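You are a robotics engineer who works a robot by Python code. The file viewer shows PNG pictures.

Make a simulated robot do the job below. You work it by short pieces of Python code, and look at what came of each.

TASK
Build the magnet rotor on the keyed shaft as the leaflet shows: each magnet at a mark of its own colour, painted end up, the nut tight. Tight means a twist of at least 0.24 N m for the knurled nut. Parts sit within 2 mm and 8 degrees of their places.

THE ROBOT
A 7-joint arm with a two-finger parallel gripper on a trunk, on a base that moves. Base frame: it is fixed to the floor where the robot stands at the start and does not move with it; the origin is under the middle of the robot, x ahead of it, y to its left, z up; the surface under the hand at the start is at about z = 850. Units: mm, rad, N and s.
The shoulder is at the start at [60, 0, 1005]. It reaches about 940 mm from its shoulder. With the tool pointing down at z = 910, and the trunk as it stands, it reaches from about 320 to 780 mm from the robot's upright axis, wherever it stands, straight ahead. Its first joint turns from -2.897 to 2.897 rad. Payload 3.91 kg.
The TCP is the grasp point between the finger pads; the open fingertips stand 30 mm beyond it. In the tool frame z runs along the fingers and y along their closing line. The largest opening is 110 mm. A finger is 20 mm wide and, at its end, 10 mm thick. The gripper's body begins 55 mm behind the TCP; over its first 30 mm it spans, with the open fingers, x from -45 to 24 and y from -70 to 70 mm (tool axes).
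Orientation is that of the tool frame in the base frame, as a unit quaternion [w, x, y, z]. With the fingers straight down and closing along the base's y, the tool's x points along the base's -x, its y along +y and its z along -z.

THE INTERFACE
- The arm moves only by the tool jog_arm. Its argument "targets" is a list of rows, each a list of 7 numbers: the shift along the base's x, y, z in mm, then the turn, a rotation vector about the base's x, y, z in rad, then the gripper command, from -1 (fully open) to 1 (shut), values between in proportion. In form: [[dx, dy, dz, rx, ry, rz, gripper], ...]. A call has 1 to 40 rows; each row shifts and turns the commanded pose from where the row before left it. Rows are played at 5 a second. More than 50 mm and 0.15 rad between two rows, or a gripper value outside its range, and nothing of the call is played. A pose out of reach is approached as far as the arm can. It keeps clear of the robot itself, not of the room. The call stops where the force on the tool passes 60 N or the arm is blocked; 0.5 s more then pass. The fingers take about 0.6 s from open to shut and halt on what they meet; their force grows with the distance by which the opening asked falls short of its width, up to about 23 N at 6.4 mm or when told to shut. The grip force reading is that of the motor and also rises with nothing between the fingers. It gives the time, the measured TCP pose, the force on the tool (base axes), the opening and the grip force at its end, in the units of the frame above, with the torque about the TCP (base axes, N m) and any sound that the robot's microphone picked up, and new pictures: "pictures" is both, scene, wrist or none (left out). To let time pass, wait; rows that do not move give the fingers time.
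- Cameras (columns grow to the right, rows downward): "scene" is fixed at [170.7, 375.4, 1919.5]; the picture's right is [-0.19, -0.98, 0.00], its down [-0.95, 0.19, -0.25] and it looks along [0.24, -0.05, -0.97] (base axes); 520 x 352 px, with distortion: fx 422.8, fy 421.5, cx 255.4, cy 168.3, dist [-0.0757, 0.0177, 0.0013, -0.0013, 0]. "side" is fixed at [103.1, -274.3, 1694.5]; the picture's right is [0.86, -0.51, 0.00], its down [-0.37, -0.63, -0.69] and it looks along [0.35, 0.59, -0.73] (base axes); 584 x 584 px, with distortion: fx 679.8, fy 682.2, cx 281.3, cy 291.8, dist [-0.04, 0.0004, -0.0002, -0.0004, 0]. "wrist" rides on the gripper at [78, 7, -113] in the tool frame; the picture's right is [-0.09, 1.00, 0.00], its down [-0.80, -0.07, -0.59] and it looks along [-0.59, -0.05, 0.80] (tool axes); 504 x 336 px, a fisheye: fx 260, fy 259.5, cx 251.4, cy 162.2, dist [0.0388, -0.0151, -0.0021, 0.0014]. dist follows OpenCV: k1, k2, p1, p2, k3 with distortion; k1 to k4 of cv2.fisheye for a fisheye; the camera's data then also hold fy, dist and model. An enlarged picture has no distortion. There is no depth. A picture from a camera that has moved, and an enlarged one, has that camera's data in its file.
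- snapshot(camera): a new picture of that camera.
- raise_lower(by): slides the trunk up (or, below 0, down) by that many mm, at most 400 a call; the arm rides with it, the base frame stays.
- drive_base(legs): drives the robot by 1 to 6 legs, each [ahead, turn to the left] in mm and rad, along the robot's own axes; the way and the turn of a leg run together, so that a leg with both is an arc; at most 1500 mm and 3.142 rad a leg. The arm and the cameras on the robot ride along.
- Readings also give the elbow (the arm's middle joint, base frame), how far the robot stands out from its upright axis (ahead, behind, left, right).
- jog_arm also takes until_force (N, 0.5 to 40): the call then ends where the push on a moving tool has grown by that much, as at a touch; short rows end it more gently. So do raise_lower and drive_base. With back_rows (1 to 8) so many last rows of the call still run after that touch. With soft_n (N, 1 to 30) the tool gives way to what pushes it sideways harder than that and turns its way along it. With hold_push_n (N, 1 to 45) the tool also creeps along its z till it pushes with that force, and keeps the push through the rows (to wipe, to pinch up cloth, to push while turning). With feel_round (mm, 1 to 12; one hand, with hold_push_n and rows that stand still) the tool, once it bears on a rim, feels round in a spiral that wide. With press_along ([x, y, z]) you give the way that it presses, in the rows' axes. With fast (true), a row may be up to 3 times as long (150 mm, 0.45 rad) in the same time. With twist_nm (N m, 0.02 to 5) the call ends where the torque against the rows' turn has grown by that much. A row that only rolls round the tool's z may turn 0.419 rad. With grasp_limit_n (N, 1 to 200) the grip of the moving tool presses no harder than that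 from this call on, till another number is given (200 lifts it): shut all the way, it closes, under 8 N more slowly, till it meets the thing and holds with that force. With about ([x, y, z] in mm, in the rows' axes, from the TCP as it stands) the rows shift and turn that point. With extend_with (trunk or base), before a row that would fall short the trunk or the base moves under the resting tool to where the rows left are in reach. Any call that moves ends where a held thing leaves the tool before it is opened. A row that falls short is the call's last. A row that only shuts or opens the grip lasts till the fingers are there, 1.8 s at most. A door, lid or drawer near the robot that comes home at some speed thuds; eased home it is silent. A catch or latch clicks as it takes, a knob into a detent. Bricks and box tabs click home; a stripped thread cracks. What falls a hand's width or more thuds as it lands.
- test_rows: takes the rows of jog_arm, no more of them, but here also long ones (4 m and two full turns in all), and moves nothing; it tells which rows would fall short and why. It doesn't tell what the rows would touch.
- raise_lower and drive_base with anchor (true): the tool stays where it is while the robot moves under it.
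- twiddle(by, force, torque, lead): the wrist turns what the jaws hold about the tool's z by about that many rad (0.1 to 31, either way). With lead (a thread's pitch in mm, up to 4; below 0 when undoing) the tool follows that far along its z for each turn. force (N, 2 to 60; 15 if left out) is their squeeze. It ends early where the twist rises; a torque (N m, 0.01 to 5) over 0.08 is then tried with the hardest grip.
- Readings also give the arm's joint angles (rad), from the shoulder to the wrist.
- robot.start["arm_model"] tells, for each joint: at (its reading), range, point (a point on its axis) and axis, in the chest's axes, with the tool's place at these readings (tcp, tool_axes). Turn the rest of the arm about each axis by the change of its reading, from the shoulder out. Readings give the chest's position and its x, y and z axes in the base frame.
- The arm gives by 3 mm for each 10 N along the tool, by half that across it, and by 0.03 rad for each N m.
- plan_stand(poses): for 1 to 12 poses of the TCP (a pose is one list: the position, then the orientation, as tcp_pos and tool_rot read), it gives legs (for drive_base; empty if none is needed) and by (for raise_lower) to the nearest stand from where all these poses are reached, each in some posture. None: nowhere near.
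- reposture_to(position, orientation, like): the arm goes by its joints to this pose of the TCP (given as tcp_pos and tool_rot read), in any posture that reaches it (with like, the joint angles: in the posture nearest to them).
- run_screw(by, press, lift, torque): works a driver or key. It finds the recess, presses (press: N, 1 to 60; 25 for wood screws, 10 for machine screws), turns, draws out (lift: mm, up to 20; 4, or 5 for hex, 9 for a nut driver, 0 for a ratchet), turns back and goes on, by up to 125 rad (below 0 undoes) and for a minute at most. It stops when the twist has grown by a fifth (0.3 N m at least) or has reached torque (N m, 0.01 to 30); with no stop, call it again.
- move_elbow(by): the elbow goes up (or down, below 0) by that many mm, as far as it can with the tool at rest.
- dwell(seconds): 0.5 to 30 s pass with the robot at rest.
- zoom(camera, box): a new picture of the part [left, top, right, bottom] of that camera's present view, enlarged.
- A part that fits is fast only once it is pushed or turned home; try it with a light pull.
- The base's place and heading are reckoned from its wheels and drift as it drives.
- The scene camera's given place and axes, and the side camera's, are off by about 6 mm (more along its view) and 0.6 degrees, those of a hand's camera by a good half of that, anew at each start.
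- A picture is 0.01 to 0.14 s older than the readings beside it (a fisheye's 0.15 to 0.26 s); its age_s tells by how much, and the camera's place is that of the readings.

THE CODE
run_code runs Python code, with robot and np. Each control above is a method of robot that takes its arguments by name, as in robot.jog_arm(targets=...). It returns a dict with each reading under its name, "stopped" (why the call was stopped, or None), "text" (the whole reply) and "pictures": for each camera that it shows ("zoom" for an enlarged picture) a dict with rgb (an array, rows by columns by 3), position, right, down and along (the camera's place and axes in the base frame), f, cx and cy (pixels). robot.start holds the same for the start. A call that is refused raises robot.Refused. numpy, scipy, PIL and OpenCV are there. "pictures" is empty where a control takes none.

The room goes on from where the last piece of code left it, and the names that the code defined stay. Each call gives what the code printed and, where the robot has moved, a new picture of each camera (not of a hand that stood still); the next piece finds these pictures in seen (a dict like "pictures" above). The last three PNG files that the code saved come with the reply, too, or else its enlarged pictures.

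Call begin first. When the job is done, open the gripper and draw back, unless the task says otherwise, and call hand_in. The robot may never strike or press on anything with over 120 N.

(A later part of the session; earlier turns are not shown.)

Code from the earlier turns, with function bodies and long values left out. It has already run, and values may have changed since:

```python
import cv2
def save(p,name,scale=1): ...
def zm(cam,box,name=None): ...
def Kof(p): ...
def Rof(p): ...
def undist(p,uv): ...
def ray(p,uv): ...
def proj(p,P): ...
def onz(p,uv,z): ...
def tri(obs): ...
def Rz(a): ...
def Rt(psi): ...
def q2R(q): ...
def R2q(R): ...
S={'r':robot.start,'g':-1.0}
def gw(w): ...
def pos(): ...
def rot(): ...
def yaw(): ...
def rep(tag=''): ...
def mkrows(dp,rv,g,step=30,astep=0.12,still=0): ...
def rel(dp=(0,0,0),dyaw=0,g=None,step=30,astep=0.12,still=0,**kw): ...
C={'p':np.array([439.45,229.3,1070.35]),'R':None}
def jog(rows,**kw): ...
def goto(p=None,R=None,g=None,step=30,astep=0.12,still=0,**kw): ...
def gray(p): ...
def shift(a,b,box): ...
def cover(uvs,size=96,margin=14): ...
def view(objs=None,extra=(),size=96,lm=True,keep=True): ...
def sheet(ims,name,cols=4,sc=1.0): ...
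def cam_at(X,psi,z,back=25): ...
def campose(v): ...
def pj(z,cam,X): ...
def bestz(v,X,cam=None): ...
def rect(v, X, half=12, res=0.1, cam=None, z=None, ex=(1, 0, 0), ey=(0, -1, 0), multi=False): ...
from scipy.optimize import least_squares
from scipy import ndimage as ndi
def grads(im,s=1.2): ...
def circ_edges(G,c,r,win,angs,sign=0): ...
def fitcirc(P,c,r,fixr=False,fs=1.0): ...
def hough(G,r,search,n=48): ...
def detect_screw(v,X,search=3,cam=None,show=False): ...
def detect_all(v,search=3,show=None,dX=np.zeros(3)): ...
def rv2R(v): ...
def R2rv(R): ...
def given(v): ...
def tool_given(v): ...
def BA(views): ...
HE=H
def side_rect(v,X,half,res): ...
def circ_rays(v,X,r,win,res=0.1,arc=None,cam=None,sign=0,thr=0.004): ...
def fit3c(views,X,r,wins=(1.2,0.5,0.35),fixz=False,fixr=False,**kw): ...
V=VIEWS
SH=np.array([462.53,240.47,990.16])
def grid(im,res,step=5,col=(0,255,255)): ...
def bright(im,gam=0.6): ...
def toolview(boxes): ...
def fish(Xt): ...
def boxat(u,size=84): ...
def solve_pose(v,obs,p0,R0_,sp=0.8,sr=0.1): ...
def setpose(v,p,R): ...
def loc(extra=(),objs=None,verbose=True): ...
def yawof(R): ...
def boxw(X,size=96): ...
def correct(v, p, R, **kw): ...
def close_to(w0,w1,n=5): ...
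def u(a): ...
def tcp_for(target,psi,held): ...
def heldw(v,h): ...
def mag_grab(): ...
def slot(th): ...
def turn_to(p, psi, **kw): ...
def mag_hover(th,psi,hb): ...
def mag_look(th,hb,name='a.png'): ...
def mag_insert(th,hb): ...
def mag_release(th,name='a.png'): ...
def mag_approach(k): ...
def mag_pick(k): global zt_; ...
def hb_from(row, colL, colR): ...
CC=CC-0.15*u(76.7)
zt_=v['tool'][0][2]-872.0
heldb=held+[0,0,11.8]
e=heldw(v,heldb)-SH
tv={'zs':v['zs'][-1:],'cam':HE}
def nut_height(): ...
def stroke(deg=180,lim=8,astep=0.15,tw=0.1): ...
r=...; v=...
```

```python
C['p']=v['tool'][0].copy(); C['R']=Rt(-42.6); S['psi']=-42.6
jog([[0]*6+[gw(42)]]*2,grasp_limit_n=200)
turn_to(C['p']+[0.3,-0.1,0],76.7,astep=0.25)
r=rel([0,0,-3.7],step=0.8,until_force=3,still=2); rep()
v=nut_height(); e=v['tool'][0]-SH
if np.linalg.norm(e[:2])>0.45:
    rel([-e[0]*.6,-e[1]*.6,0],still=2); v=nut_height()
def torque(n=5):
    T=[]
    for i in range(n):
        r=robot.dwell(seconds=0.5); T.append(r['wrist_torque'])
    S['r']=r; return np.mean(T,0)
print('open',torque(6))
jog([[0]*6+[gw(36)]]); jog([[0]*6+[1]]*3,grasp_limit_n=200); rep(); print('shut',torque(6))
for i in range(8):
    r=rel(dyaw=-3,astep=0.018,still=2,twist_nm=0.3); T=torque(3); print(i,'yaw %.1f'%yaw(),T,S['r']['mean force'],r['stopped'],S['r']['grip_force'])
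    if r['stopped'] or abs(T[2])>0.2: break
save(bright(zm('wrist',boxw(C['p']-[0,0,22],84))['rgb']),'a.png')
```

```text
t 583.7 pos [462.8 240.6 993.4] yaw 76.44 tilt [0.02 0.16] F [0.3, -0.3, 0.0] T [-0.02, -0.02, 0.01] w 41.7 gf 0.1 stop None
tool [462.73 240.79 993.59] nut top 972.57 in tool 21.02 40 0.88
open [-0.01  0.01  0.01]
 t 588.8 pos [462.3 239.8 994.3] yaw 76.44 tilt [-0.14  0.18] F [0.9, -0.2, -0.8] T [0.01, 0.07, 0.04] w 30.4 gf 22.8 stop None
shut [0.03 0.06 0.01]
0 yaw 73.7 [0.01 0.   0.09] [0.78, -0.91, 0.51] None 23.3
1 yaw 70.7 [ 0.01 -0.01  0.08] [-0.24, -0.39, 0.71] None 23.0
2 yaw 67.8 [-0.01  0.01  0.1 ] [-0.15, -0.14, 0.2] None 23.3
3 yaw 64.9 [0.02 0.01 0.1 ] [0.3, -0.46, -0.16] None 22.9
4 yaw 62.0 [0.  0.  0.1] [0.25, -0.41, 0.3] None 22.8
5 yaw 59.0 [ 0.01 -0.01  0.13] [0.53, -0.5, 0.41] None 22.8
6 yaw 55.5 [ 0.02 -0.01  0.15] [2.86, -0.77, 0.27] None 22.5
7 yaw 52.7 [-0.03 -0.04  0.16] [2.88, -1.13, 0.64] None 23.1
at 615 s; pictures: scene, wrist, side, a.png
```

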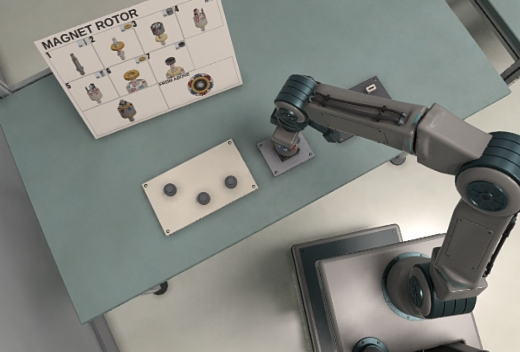

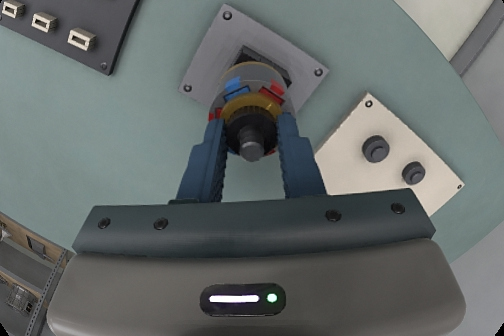

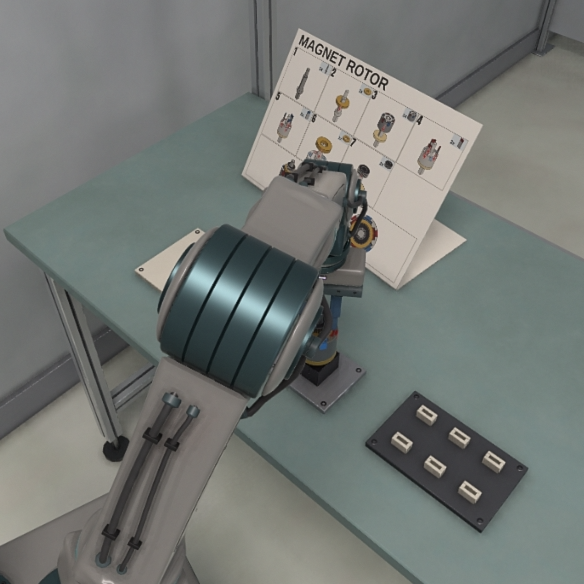

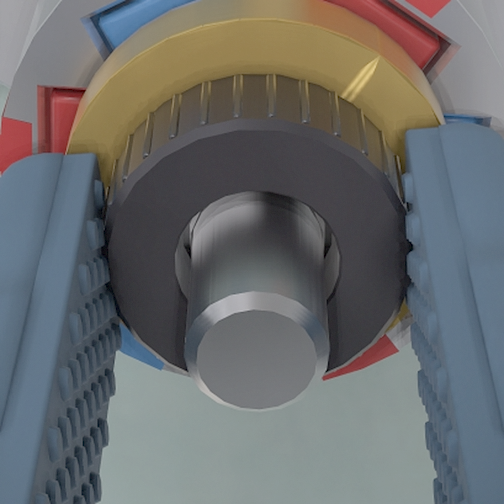

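```python
bx=boxat(fish([0,0,22]),84)
k0=zm('wrist',bx); ims=[bright(k0['rgb'])]
for i in range(18):
    r=rel(dyaw=-4,astep=0.02,still=2,twist_nm=0.3); T=torque(3); k=zm('wrist',bx)
    try: sh=shift(k0,k,(170,75,340,125))
    except Exception as ex: sh=None
    print(i,'yaw %.1f'%yaw(),T,S['r']['mean force'],r['stopped'],S['r']['grip_force'],sh,[l for l in r['text'].split('\n') if 'sound' in l])
    if r['stopped'] or abs(T[2])>0.325: break
print('held twist',torque(10))
ims.append(bright(k['rgb'])); sheet(ims,'a.png')
```

```text
0 yaw 48.9 [ 0.02 -0.03  0.18] [0.0, -1.04, 0.48] None 22.5 [-0.09 -0.08] []
1 yaw 44.9 [-0.02  0.01  0.21] [2.51, -0.98, 0.06] None 23.3 [-0.41  0.01] []
2 yaw 41.2 [ 0.02 -0.04  0.25] [3.23, -1.59, 0.12] None 22.8 [-1.92 -0.1 ] []
3 yaw 37.0 [-0.    0.02  0.17] [0.17, -0.37, 0.47] None 22.3 [-10.17  -1.29] []
4 yaw 33.0 [-0.11 -0.01  0.17] [-0.45, -0.86, 0.32] None 22.9 [10.71  1.66] []
5 yaw 29.0 [-0.01  0.02  0.13] [-0.44, -0.85, 0.29] None 23.2 [ 0.95 -3.24] []
6 yaw 24.6 [-0.03 -0.04  0.11] [2.16, -1.32, -0.26] None 22.5 [ 2.61 56.93] []
7 yaw 20.7 [0.01 0.01 0.11] [-0.12, -0.5, -0.29] None 22.6 [10.68 -1.15] []
8 yaw 16.6 [0.03 0.   0.01] [0.52, -0.84, -0.02] None 23.2 [-0.05 -0.79] []
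9 yaw 12.6 [0.01 0.02 0.13] [-0.61, -0.82, 0.06] None 22.7 [-8.12  1.07] []
10 yaw 9.2 [0.01 0.01 0.16] [-0.42, -1.01, -0.12] None 23.3 [ 0.88 55.39] []
11 yaw 4.8 [-0.03 -0.01  0.17] [0.52, -0.6, 0.3] None 22.7 [ 4.76 -1.35] []
12 yaw 0.9 [0.02 0.01 0.17] [-0.19, -0.2, 0.71] None 22.4 [-2.01 -1.67] []
13 yaw -3.0 [-0.01 -0.02  0.12] [0.13, -0.81, 0.01] None 23.3 [5.08 2.47] []
14 yaw -7.2 [-0.    0.02  0.1 ] [-0.32, -0.7, 0.47] None 22.8 [7.27 1.81] []
15 yaw -11.5 [ 0.   -0.01  0.1 ] [0.24, -0.4, 2.61] None 23.4 [-0.27  1.05] []
16 yaw -15.6 [ 0.  0. -0.] [-0.65, -0.28, 0.36] None 22.9 [14.88 -1.83] []
17 yaw -19.2 [0.01 0.   0.14] [-0.57, -1.04, 0.03] None 23.1 [9.7 1.1] []
held twist [0.01 0.01 0.1 ]
at 677 s; pictures: scene, wrist, side, a.png
```

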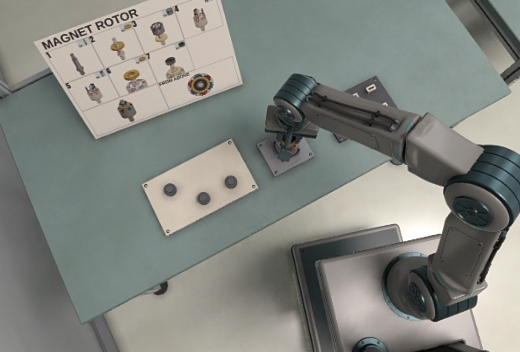

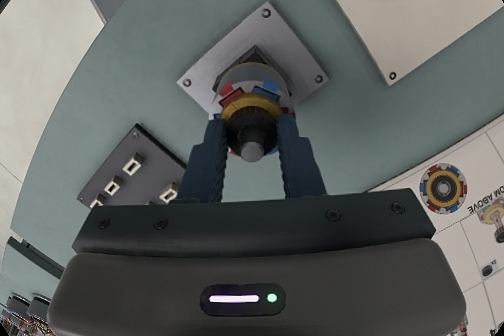

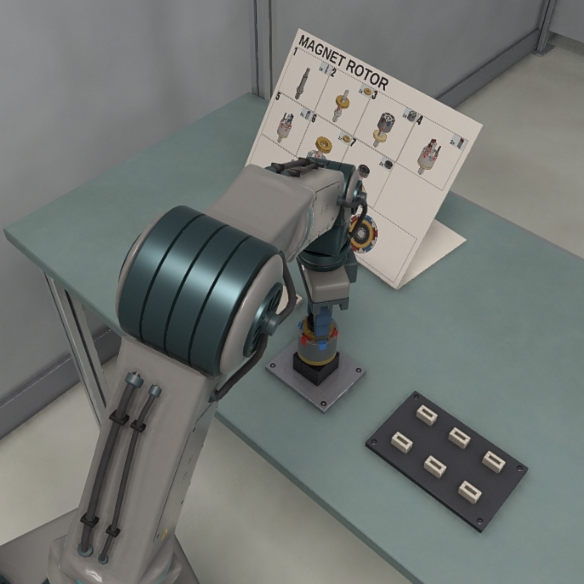

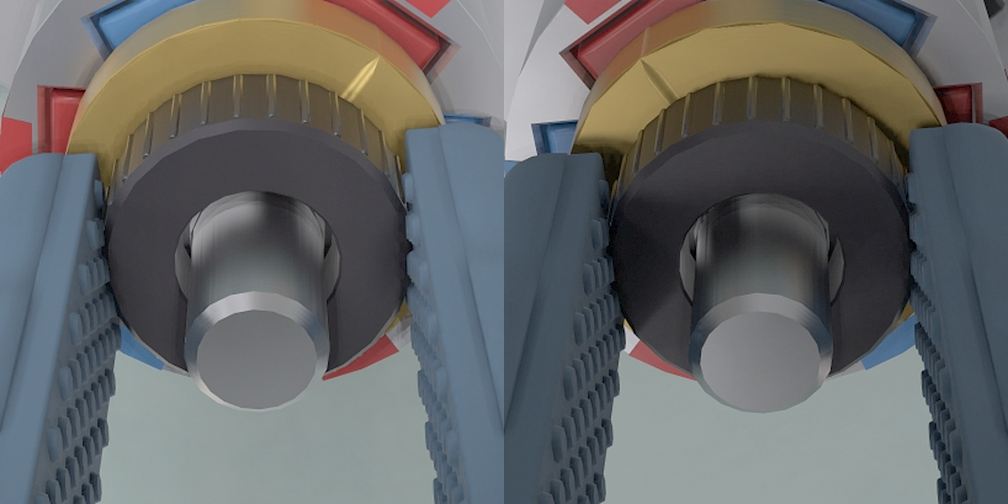

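```python
def unwrap(z,name=None):
    tv={'zs':[z],'cam':HE}
    # nut top in tool axes from the bore's near edge
    c,r_,q,n=fit3c([tv],[0.0,0.1,S.get('ztool',21.0)],8.4,(0.9,0.5,0.35),fixz=True,fixr=True,arc=(-1,-0.0),thr=0.002)
    a_=np.radians(np.arange(-48,48.01,0.1)); h=np.arange(2,10,0.1)
    G=np.stack([c[0]+16.0*np.cos(a_)[None,:]+0*h[:,None],c[1]+16.0*np.sin(a_)[None,:]+0*h[:,None],c[2]+h[:,None]+0*a_[None,:]],-1)
    uu=pj(z,HE,G).astype(np.float32); im=cv2.remap(z['rgb'],uu[...,0],uu[...,1],cv2.INTER_CUBIC)
    g=np.log(im.astype(float).mean(-1).mean(0)+5); g=np.abs(ndi.gaussian_filter1d(g,3,order=1)); g=g-g.mean()
    amp={n_:(g*np.hanning(len(g))*np.exp(1j*n_*a_)).sum() for n_ in range(20,41)}
    return c,im,amp
ims=[]
for z,y_ in((k0,52.7),(k,-19.2)):
    c,im,amp=unwrap(z); nb=max(amp,key=lambda n_:abs(amp[n_])); ph=np.degrees(np.angle(amp[30]))/30
    print(c,nb,'phase',ph,'world',(y_+180-ph)%12); ims.append(bright(im,.5))
sheet(ims,'a.png',1)
```

```text
[-0.08  0.11 21.  ] 29 phase -2.25826383864996 world 6.958263838649941
[-0.32  0.13 21.  ] 29 phase 0.966691525395197 world 3.83330847460482
at 677 s; pictures: a.png
```

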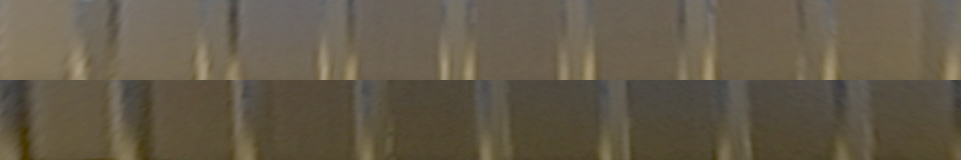

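```python
def nut_angle(ims=None):
    v=loc([bx],verbose=False); z=v['zs'][-1]
    a_=np.radians(np.arange(-42,42.01,0.1)); h=np.arange(963,970.5,0.1); y_=yawof(v['tool'][1]); aw=np.radians(y_+180)-a_
    G=np.stack([SH[0]+16.0*np.cos(aw)[None,:]+0*h[:,None],SH[1]+16.0*np.sin(aw)[None,:]+0*h[:,None],h[::-1,None]+0*a_[None,:]],-1)
    uu=pj(z,v['cam'],G).astype(np.float32); im=cv2.remap(z['rgb'],uu[...,0],uu[...,1],cv2.INTER_CUBIC)
    g=np.log(im.astype(float).mean(-1)+5); g=np.abs(ndi.gaussian_filter1d(g,3,axis=1,order=1)).mean(0); g=g-g.mean()
    ph=np.degrees(np.angle((g*np.hanning(len(g))*np.exp(30j*a_)).sum()))/30
    print('tool',v['tool'][0],'yaw %.2f'%y_,'phase %.2f'%ph,'knurl world mod 12: %.2f'%((y_+180-ph)%12))
    if ims is not None: ims.append(bright(im,.5))
    return v
ims=[]
jog([[0]*6+[gw(41)]]*2); v=nut_angle(ims)
S['psi']=yawof(C['R']); turn_to(C['p'],46,astep=0.2,still=2); v=nut_angle(ims)
r=robot.twiddle(by=0.5,force=23,torque=0.33,lead=1.5); S['r']=r; print(r['text'])
C['p']=pos(); C['R']=rot(); S['g']=gw(r['gripper_width'])
v=nut_angle(ims); sheet(ims,'a.png',1)
```

```text
tool [462.12 240.7  993.66] yaw -19.32 phase 0.55 knurl world mod 12: 4.13
tool [462.12 240.8  993.17] yaw 45.85 phase -5.89 knurl world mod 12: 3.74
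time: 691.0
tcp_pos: [463.1, 240.4, 993.7]
tool_rot: [0.002, -0.31, 0.951, -0.003]
force: [0.3, -0.7, -0.6]
mean force: [-0.18, -0.15, -0.02]
wrist_torque: [0.03, 0.02, 0.01]
gripper_width: 47.3
grip_force: 0.1
joint angles: [0.035, 0.393, 0.723, 1.824, -0.304, 1.037, 0.175]
elbow: [233.7, 19.4, 1345.1]
trunk travel left (down, up): [-451.0, 159.0]
robot x, y, heading: [-0.9, 0.4, 0.003]
stands out: [519.0, 250.0, 300.0, 258.0]
chest position: [-0.9, 0.8, 1004.4]
chest axes: [[1.0, 0.0, 0.0], [0.0, 1.0, -0.0001], [0.0, 0.0001, 1.0]]
fingers rolled: 0.035
strokes: 2
stopped: the twist at the wrist rose to the torque asked for
tool [462.4  240.7  993.35] yaw 36.20 phase -2.49 knurl world mod 12: 2.69
at 691 s; pictures: scene, wrist, side, a.png
```

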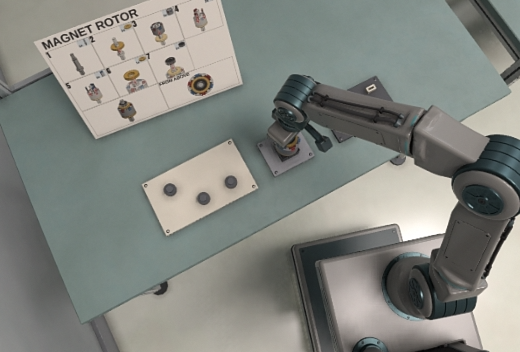

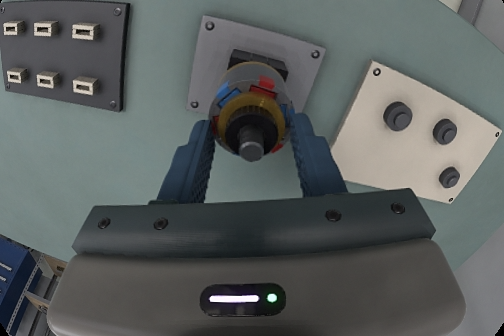

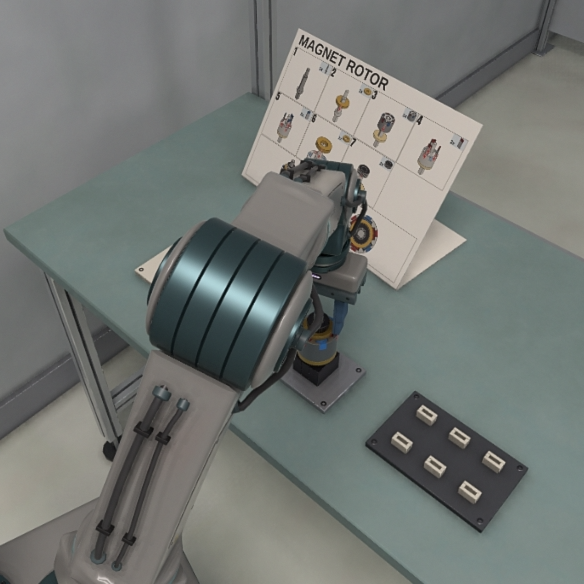

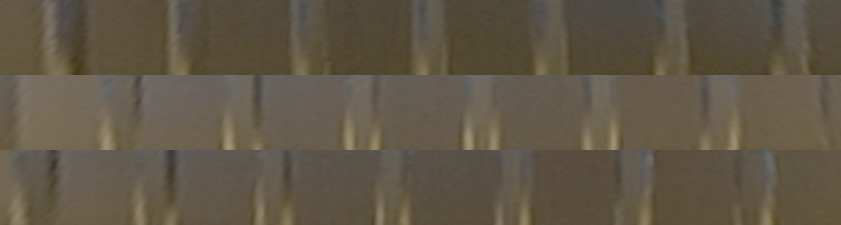

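```python
print('zero',torque(8))
jog([[0]*6+[gw(36)]]); jog([[0]*6+[1]]*3,grasp_limit_n=200); rep(); print('shut',torque(6))
k1=zm('wrist',bx)
for i in range(12):
    r=rel(dyaw=-0.6,astep=0.02,still=1); T0=r['wrist_torque'][2]; T=torque(3); k=zm('wrist',bx)
    sh=shift(k1,k,(170,75,340,125))
    print(i,'yaw %.1f'%yaw(),T0,T,S['r']['mean force'],S['r']['grip_force'],sh)
    if abs(T[2])>0.33 or abs(sh[0])>4: break
print('held twist',torque(8))
save(bright(k['rgb']),'a.png')
```

```text
zero [0.   0.01 0.01]
 t 697.1 pos [462.9 240.2 993.5] yaw 36.11 tilt [ 0.32 -0.26] F [0.2, 1.6, -0.5] T [0.02, 0.0, 0.04] w 30.3 gf 22.8 stop None
shut [0.01 0.   0.01]
0 yaw 35.7 0.08 [-0.03 -0.01  0.09] [-0.61, 0.07, 0.19] 22.5 [-0.04 -0.04]
1 yaw 35.5 0.22 [-0.01  0.02  0.21] [-0.53, -0.7, 0.27] 23.1 [-0.14 -0.16]
2 yaw 34.9 0.23 [0.01 0.05 0.19] [-0.26, -0.65, -0.36] 23.3 [-0.91 -0.87]
3 yaw 34.2 0.31 [-0.01  0.04  0.22] [-0.39, -0.69, -2.93] 22.5 [-1.69 -1.48]
4 yaw 33.8 0.28 [-0.01  0.03  0.19] [-1.19, -1.08, -3.12] 22.7 [-1.74 -1.52]
5 yaw 33.0 0.29 [0.03 0.02 0.2 ] [-0.15, -0.61, 0.26] 23.4 [-2.63 -2.38]
6 yaw 32.4 0.26 [-0.04  0.01  0.19] [-0.15, -0.86, -0.18] 23.4 [-3.57 -3.06]
7 yaw 31.7 0.32 [0.01 0.03 0.22] [-0.32, -0.54, -0.19] 23.2 [-4.43 -3.87]
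held twist [0.   0.01 0.14]
at 721 s; pictures: scene, wrist, side, a.png
```

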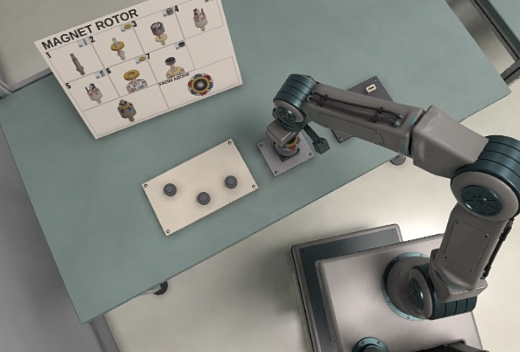

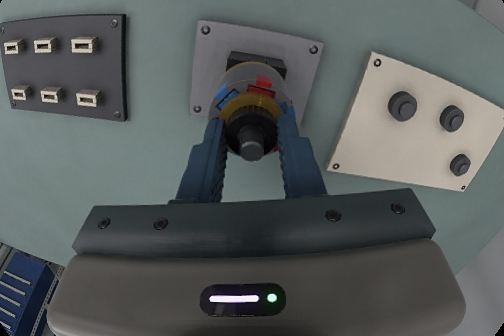

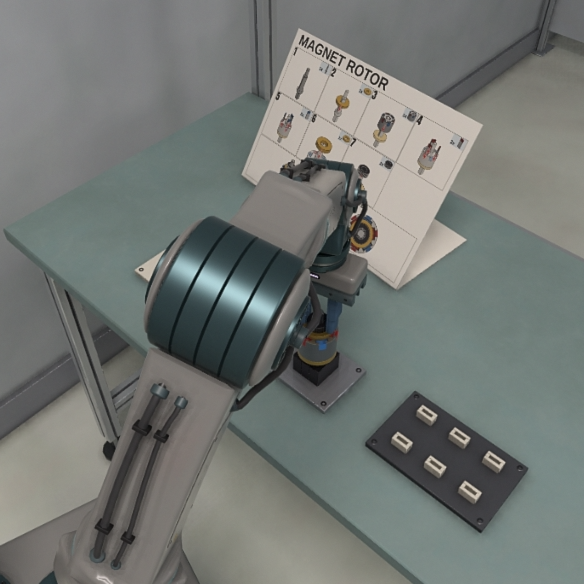

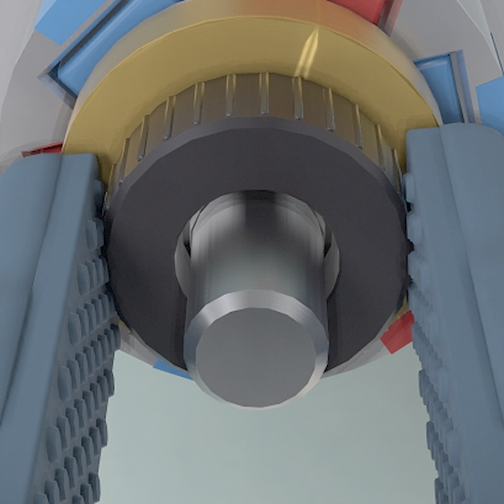

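```python
ims=[]
jog([[0]*6+[gw(41)]]*2); v=nut_angle(ims)
rel(dyaw=2.0,still=1)
jog([[0]*6+[gw(36)]]); jog([[0]*6+[1]]*3)
for i in range(3):
    r=rel(dyaw=-2.5,astep=0.022,twist_nm=0.36); print(i,'yaw %.1f'%yaw(),r['wrist_torque'],r['force'],r['stopped'],[l for l in r['text'].split('\n') if 'sound' in l or 'crack' in l])
    if r['stopped'] or r['wrist_torque'][2]>0.35: break
jog([[0]*6+[gw(34)],[0]*6+[gw(42)],[0]*6+[gw(50)]]); v=nut_angle(ims); v=nut_height(); sheet(ims,'a.png',1)
```

```text
tool [462.59 240.02 993.89] yaw 31.57 phase -4.24 knurl world mod 12: 11.82
0 yaw 31.8 [-0.01, 0.04, 0.35] [-0.1, -0.1, -0.1] None []
1 yaw 29.1 [0.02, 0.01, 0.28] [0.1, 0.1, 1.3] None []
2 yaw 26.5 [-0.01, 0.01, 0.29] [-0.4, -0.2, -0.8] None []
tool [462.41 240.37 993.87] yaw 26.17 phase 2.53 knurl world mod 12: 11.63
tool [462.41 240.37 993.89] nut top 972.62 in tool 21.27 38 0.87
at 729 s; pictures: scene, wrist, side, a.png
```

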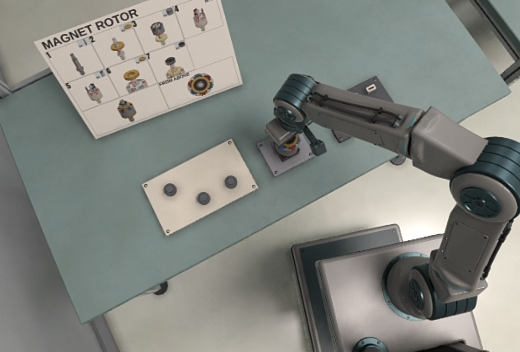

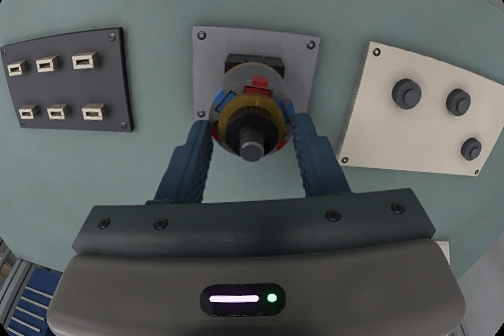

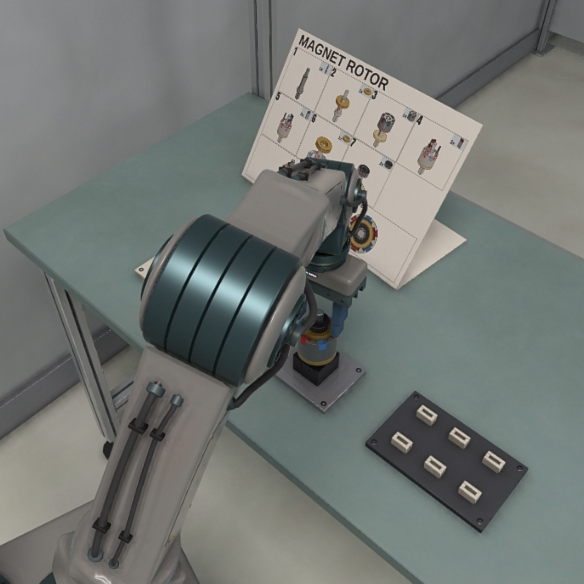

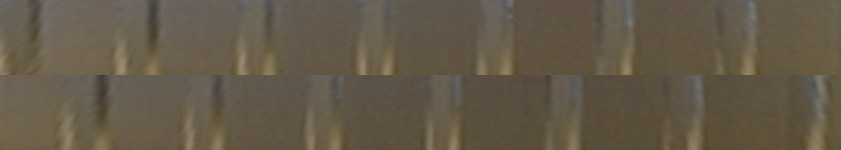

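```python
C['p']=v['tool'][0].copy(); S['psi']=yawof(C['R'])
rel([0,0,70],g=gw(70),step=10)
turn_to([SH[0]+70*u(16.7)[0],SH[1]+70*u(16.7)[1],1070],16.7,g=-1,still=2); rep()
v=loc([boxw(CC,84)])
print('small disc',fit3c([v],[SH[0],SH[1],960.6],21.5,(0.8,0.4),fixz=True),'nut',fit3c([v],[SH[0],SH[1],972.5],8.4,(0.6,0.35),fixz=True))
save(bright(v['zs'][-1]['rgb'],.75),'a.png')
goto([C['p'][0],C['p'][1],1170],step=25); goto([300,330,1190],0,still=2); rep()
z=zm('side',[270,290,370,390],'b.png')
```

```text
t 732.1 pos [ 528.6  260.8 1069.5] yaw 16.68 tilt [-0.34 -0.05] F [0.4, -0.1, 0.6] T [0.02, 0.01, 0.04] w 110.0 gf 0.0 stop None
loc ['s0', 's2', 'm0', 'm2', 't0'] res [0.5 0.6 1.7 0.9 0.6] tool [ 528.76  260.45 1069.31] yaw 16.79 tilt [-0.19  0.06] -cmd [-0.82 -0.13 -0.69] [0.06 0.19 0.09]
small disc (array([462.38, 240.19, 960.6 ]), 21.42, 0.8, 79) nut (array([462.07, 240.48, 972.5 ]), 8.49, 0.95, 96)
 t 736.7 pos [ 300.6  329.6 1189.4] yaw 0.23 tilt [-0.23 -0.  ] F [-0.2, -0.7, 1.3] T [-0.01, -0.02, 0.01] w 110.0 gf 0.1 stop None
at 737 s; pictures: scene, wrist, side, a.png, b.png
```

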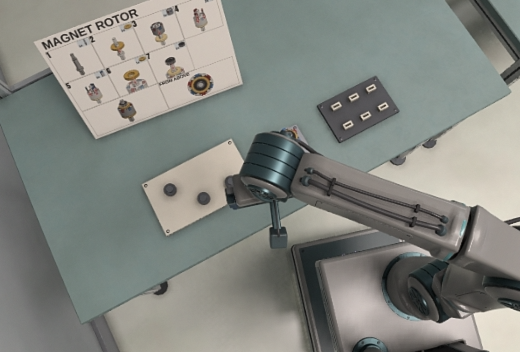

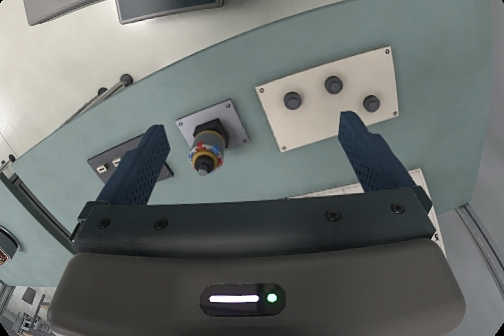

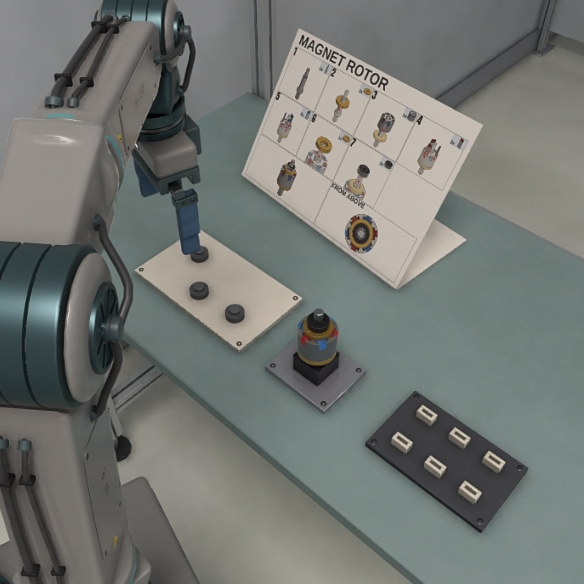

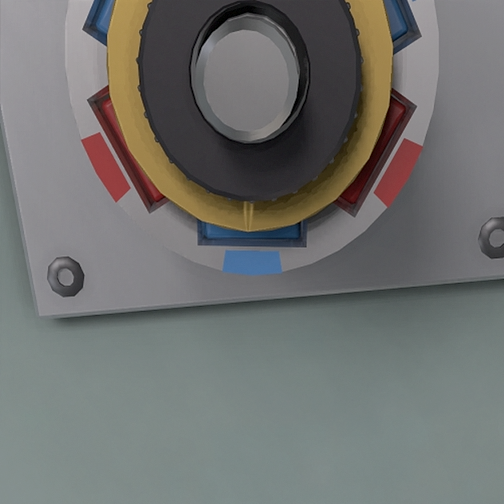

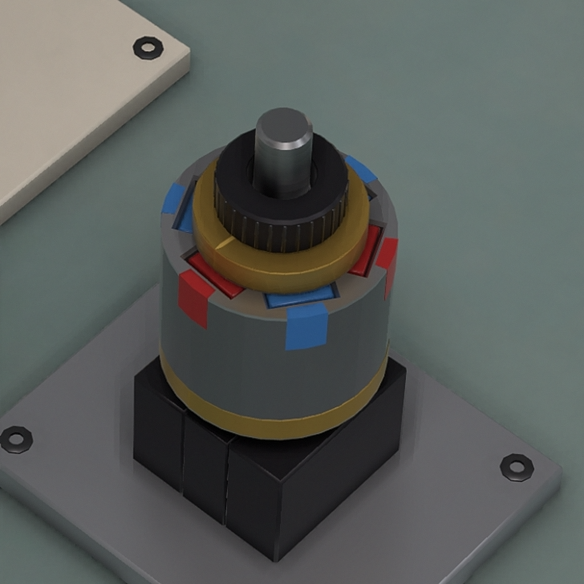

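```python
goto([SH[0],SH[1],1170],16.7); goto([SH[0]+35*u(16.7)[0],SH[1]+35*u(16.7)[1],1055],step=20,still=2)
v=loc([boxw(CC,90)])
a1=grid(bright(rect(v,[SH[0],SH[1],952.6],31.25,0.08333,ex=u(106.7),ey=u(16.7),multi=True),.65),0.08333)
a2=grid(bright(rect(v,[SH[0],SH[1],960.6],31.25,0.08333,ex=u(106.7),ey=u(16.7),multi=True),.65),0.08333)
sheet([a1,a2],'a.png')
goto([C['p'][0],C['p'][1],1170],step=25); goto([300,330,1190],0,still=2); rep()
```

```text
loc ['s0', 's2', 'm0', 'm2', 't0'] res [0.6 0.5 1.6 0.9 0.4] tool [ 495.64  250.06 1053.65] yaw 16.86 tilt [-0.26  0.02] -cmd [-0.41 -0.47 -1.35] [0.02 0.26 0.16]
 t 744.6 pos [ 299.8  328.7 1189.3] yaw 0.00 tilt [-0.11 -0.11] F [-0.4, -0.2, 0.0] T [0.0, -0.01, -0.01] w 110.0 gf 0.1 stop None
at 745 s; pictures: scene, wrist, side, a.png
```

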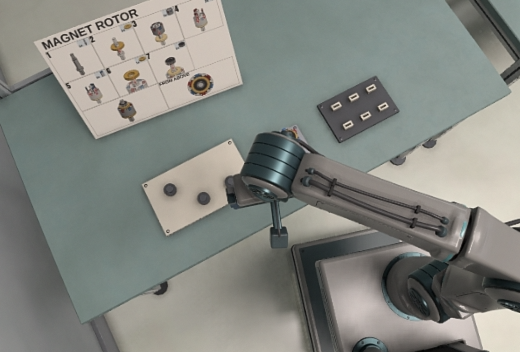

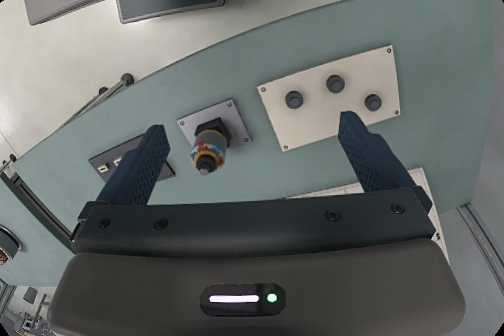

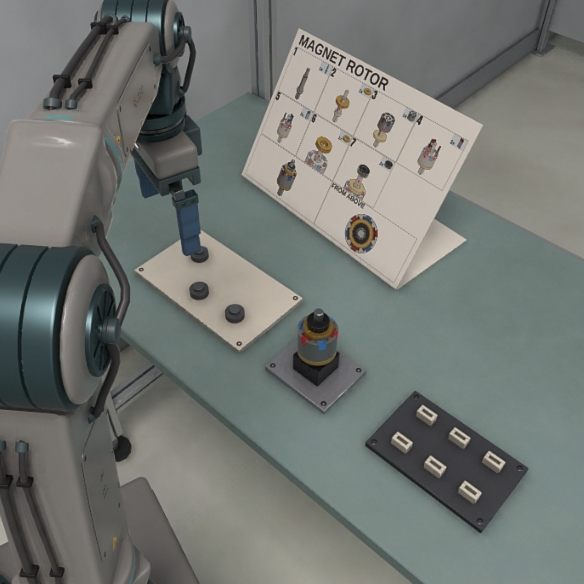

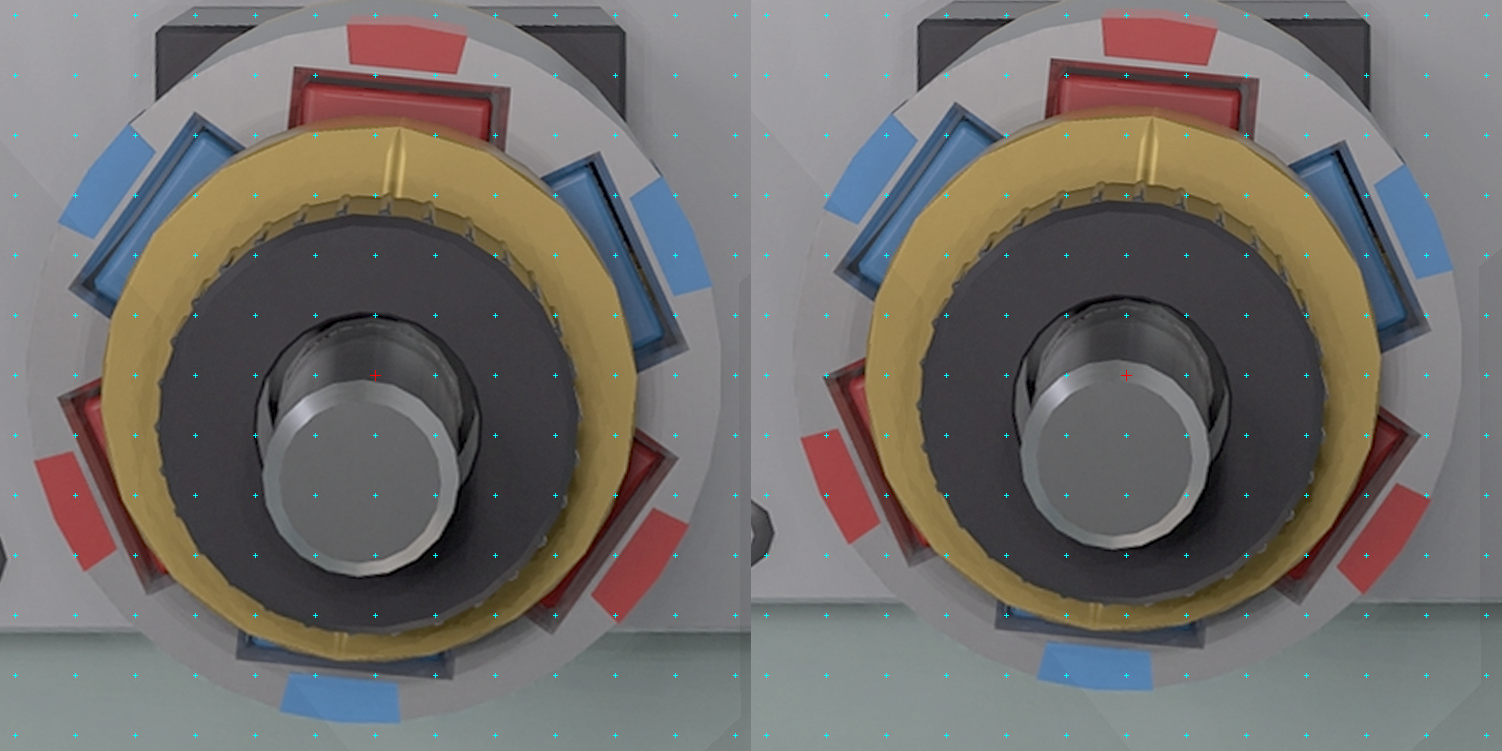

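```python
def poly_phase(v,z=990.16,r=5.57):
    res=0.04; im=rect(v,[SH[0],SH[1],z],8,res,multi=True); G=grads(im,1.5); c0=(im.shape[0]-1)/2
    angs=np.arange(360)*np.pi/180; c=np.array([c0,c0]); rr=r/res
    for win in (14,7):
        P,m,ok=circ_edges(G,c,rr,win,angs); c,rr,e=fitcirc(P[ok],c,rr,fs=1.5)
    d=np.clip(np.linalg.norm(P-c,axis=1)-rr,-3,3)*ok; 
    A={n:(d*np.exp(-1j*n*angs)).mean() for n in range(10,33)}; nb=max(A,key=lambda n:abs(A[n]))
    return nb,abs(A[nb])*res,np.degrees(np.angle(A[nb]))/nb,im
ims=[]
for nm,vv in [('start%d'%i,V[i]) for i in (0,1,2,7)]+[('now',v)]:
    nb,am,ph,im=poly_phase(vv); print(nm,nb,round(am,3),'vertex at %.1f deg (ccw)'%ph); ims.append(bright(im,.7))
sheet([ims[0],ims[2],ims[4]],'a.png')
```

```text
start0 20 0.012 vertex at -0.9 deg (ccw)
start1 11 0.007 vertex at 7.6 deg (ccw)
start2 20 0.012 vertex at -1.3 deg (ccw)
start7 20 0.014 vertex at -1.2 deg (ccw)
now 20 0.013 vertex at -3.2 deg (ccw)
at 745 s; pictures: a.png
```

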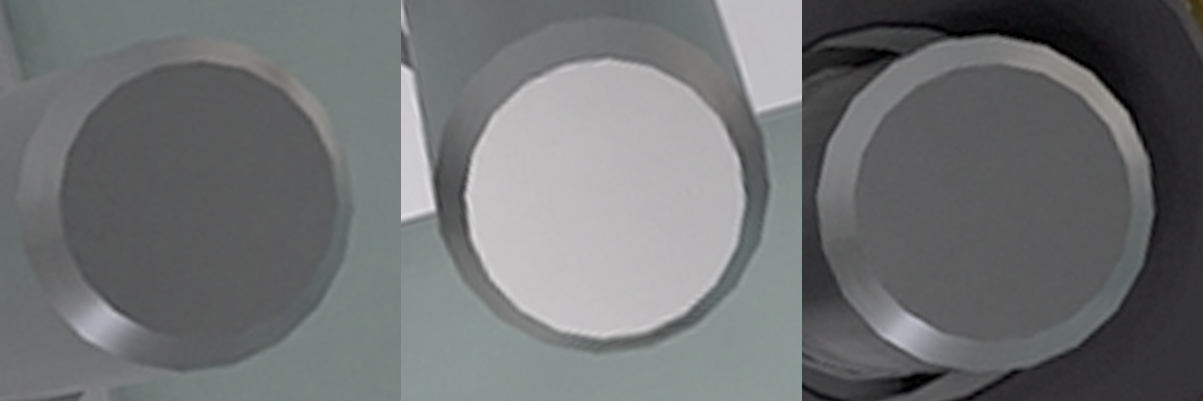

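Request:
hand_in()

```text
Handed in.
```

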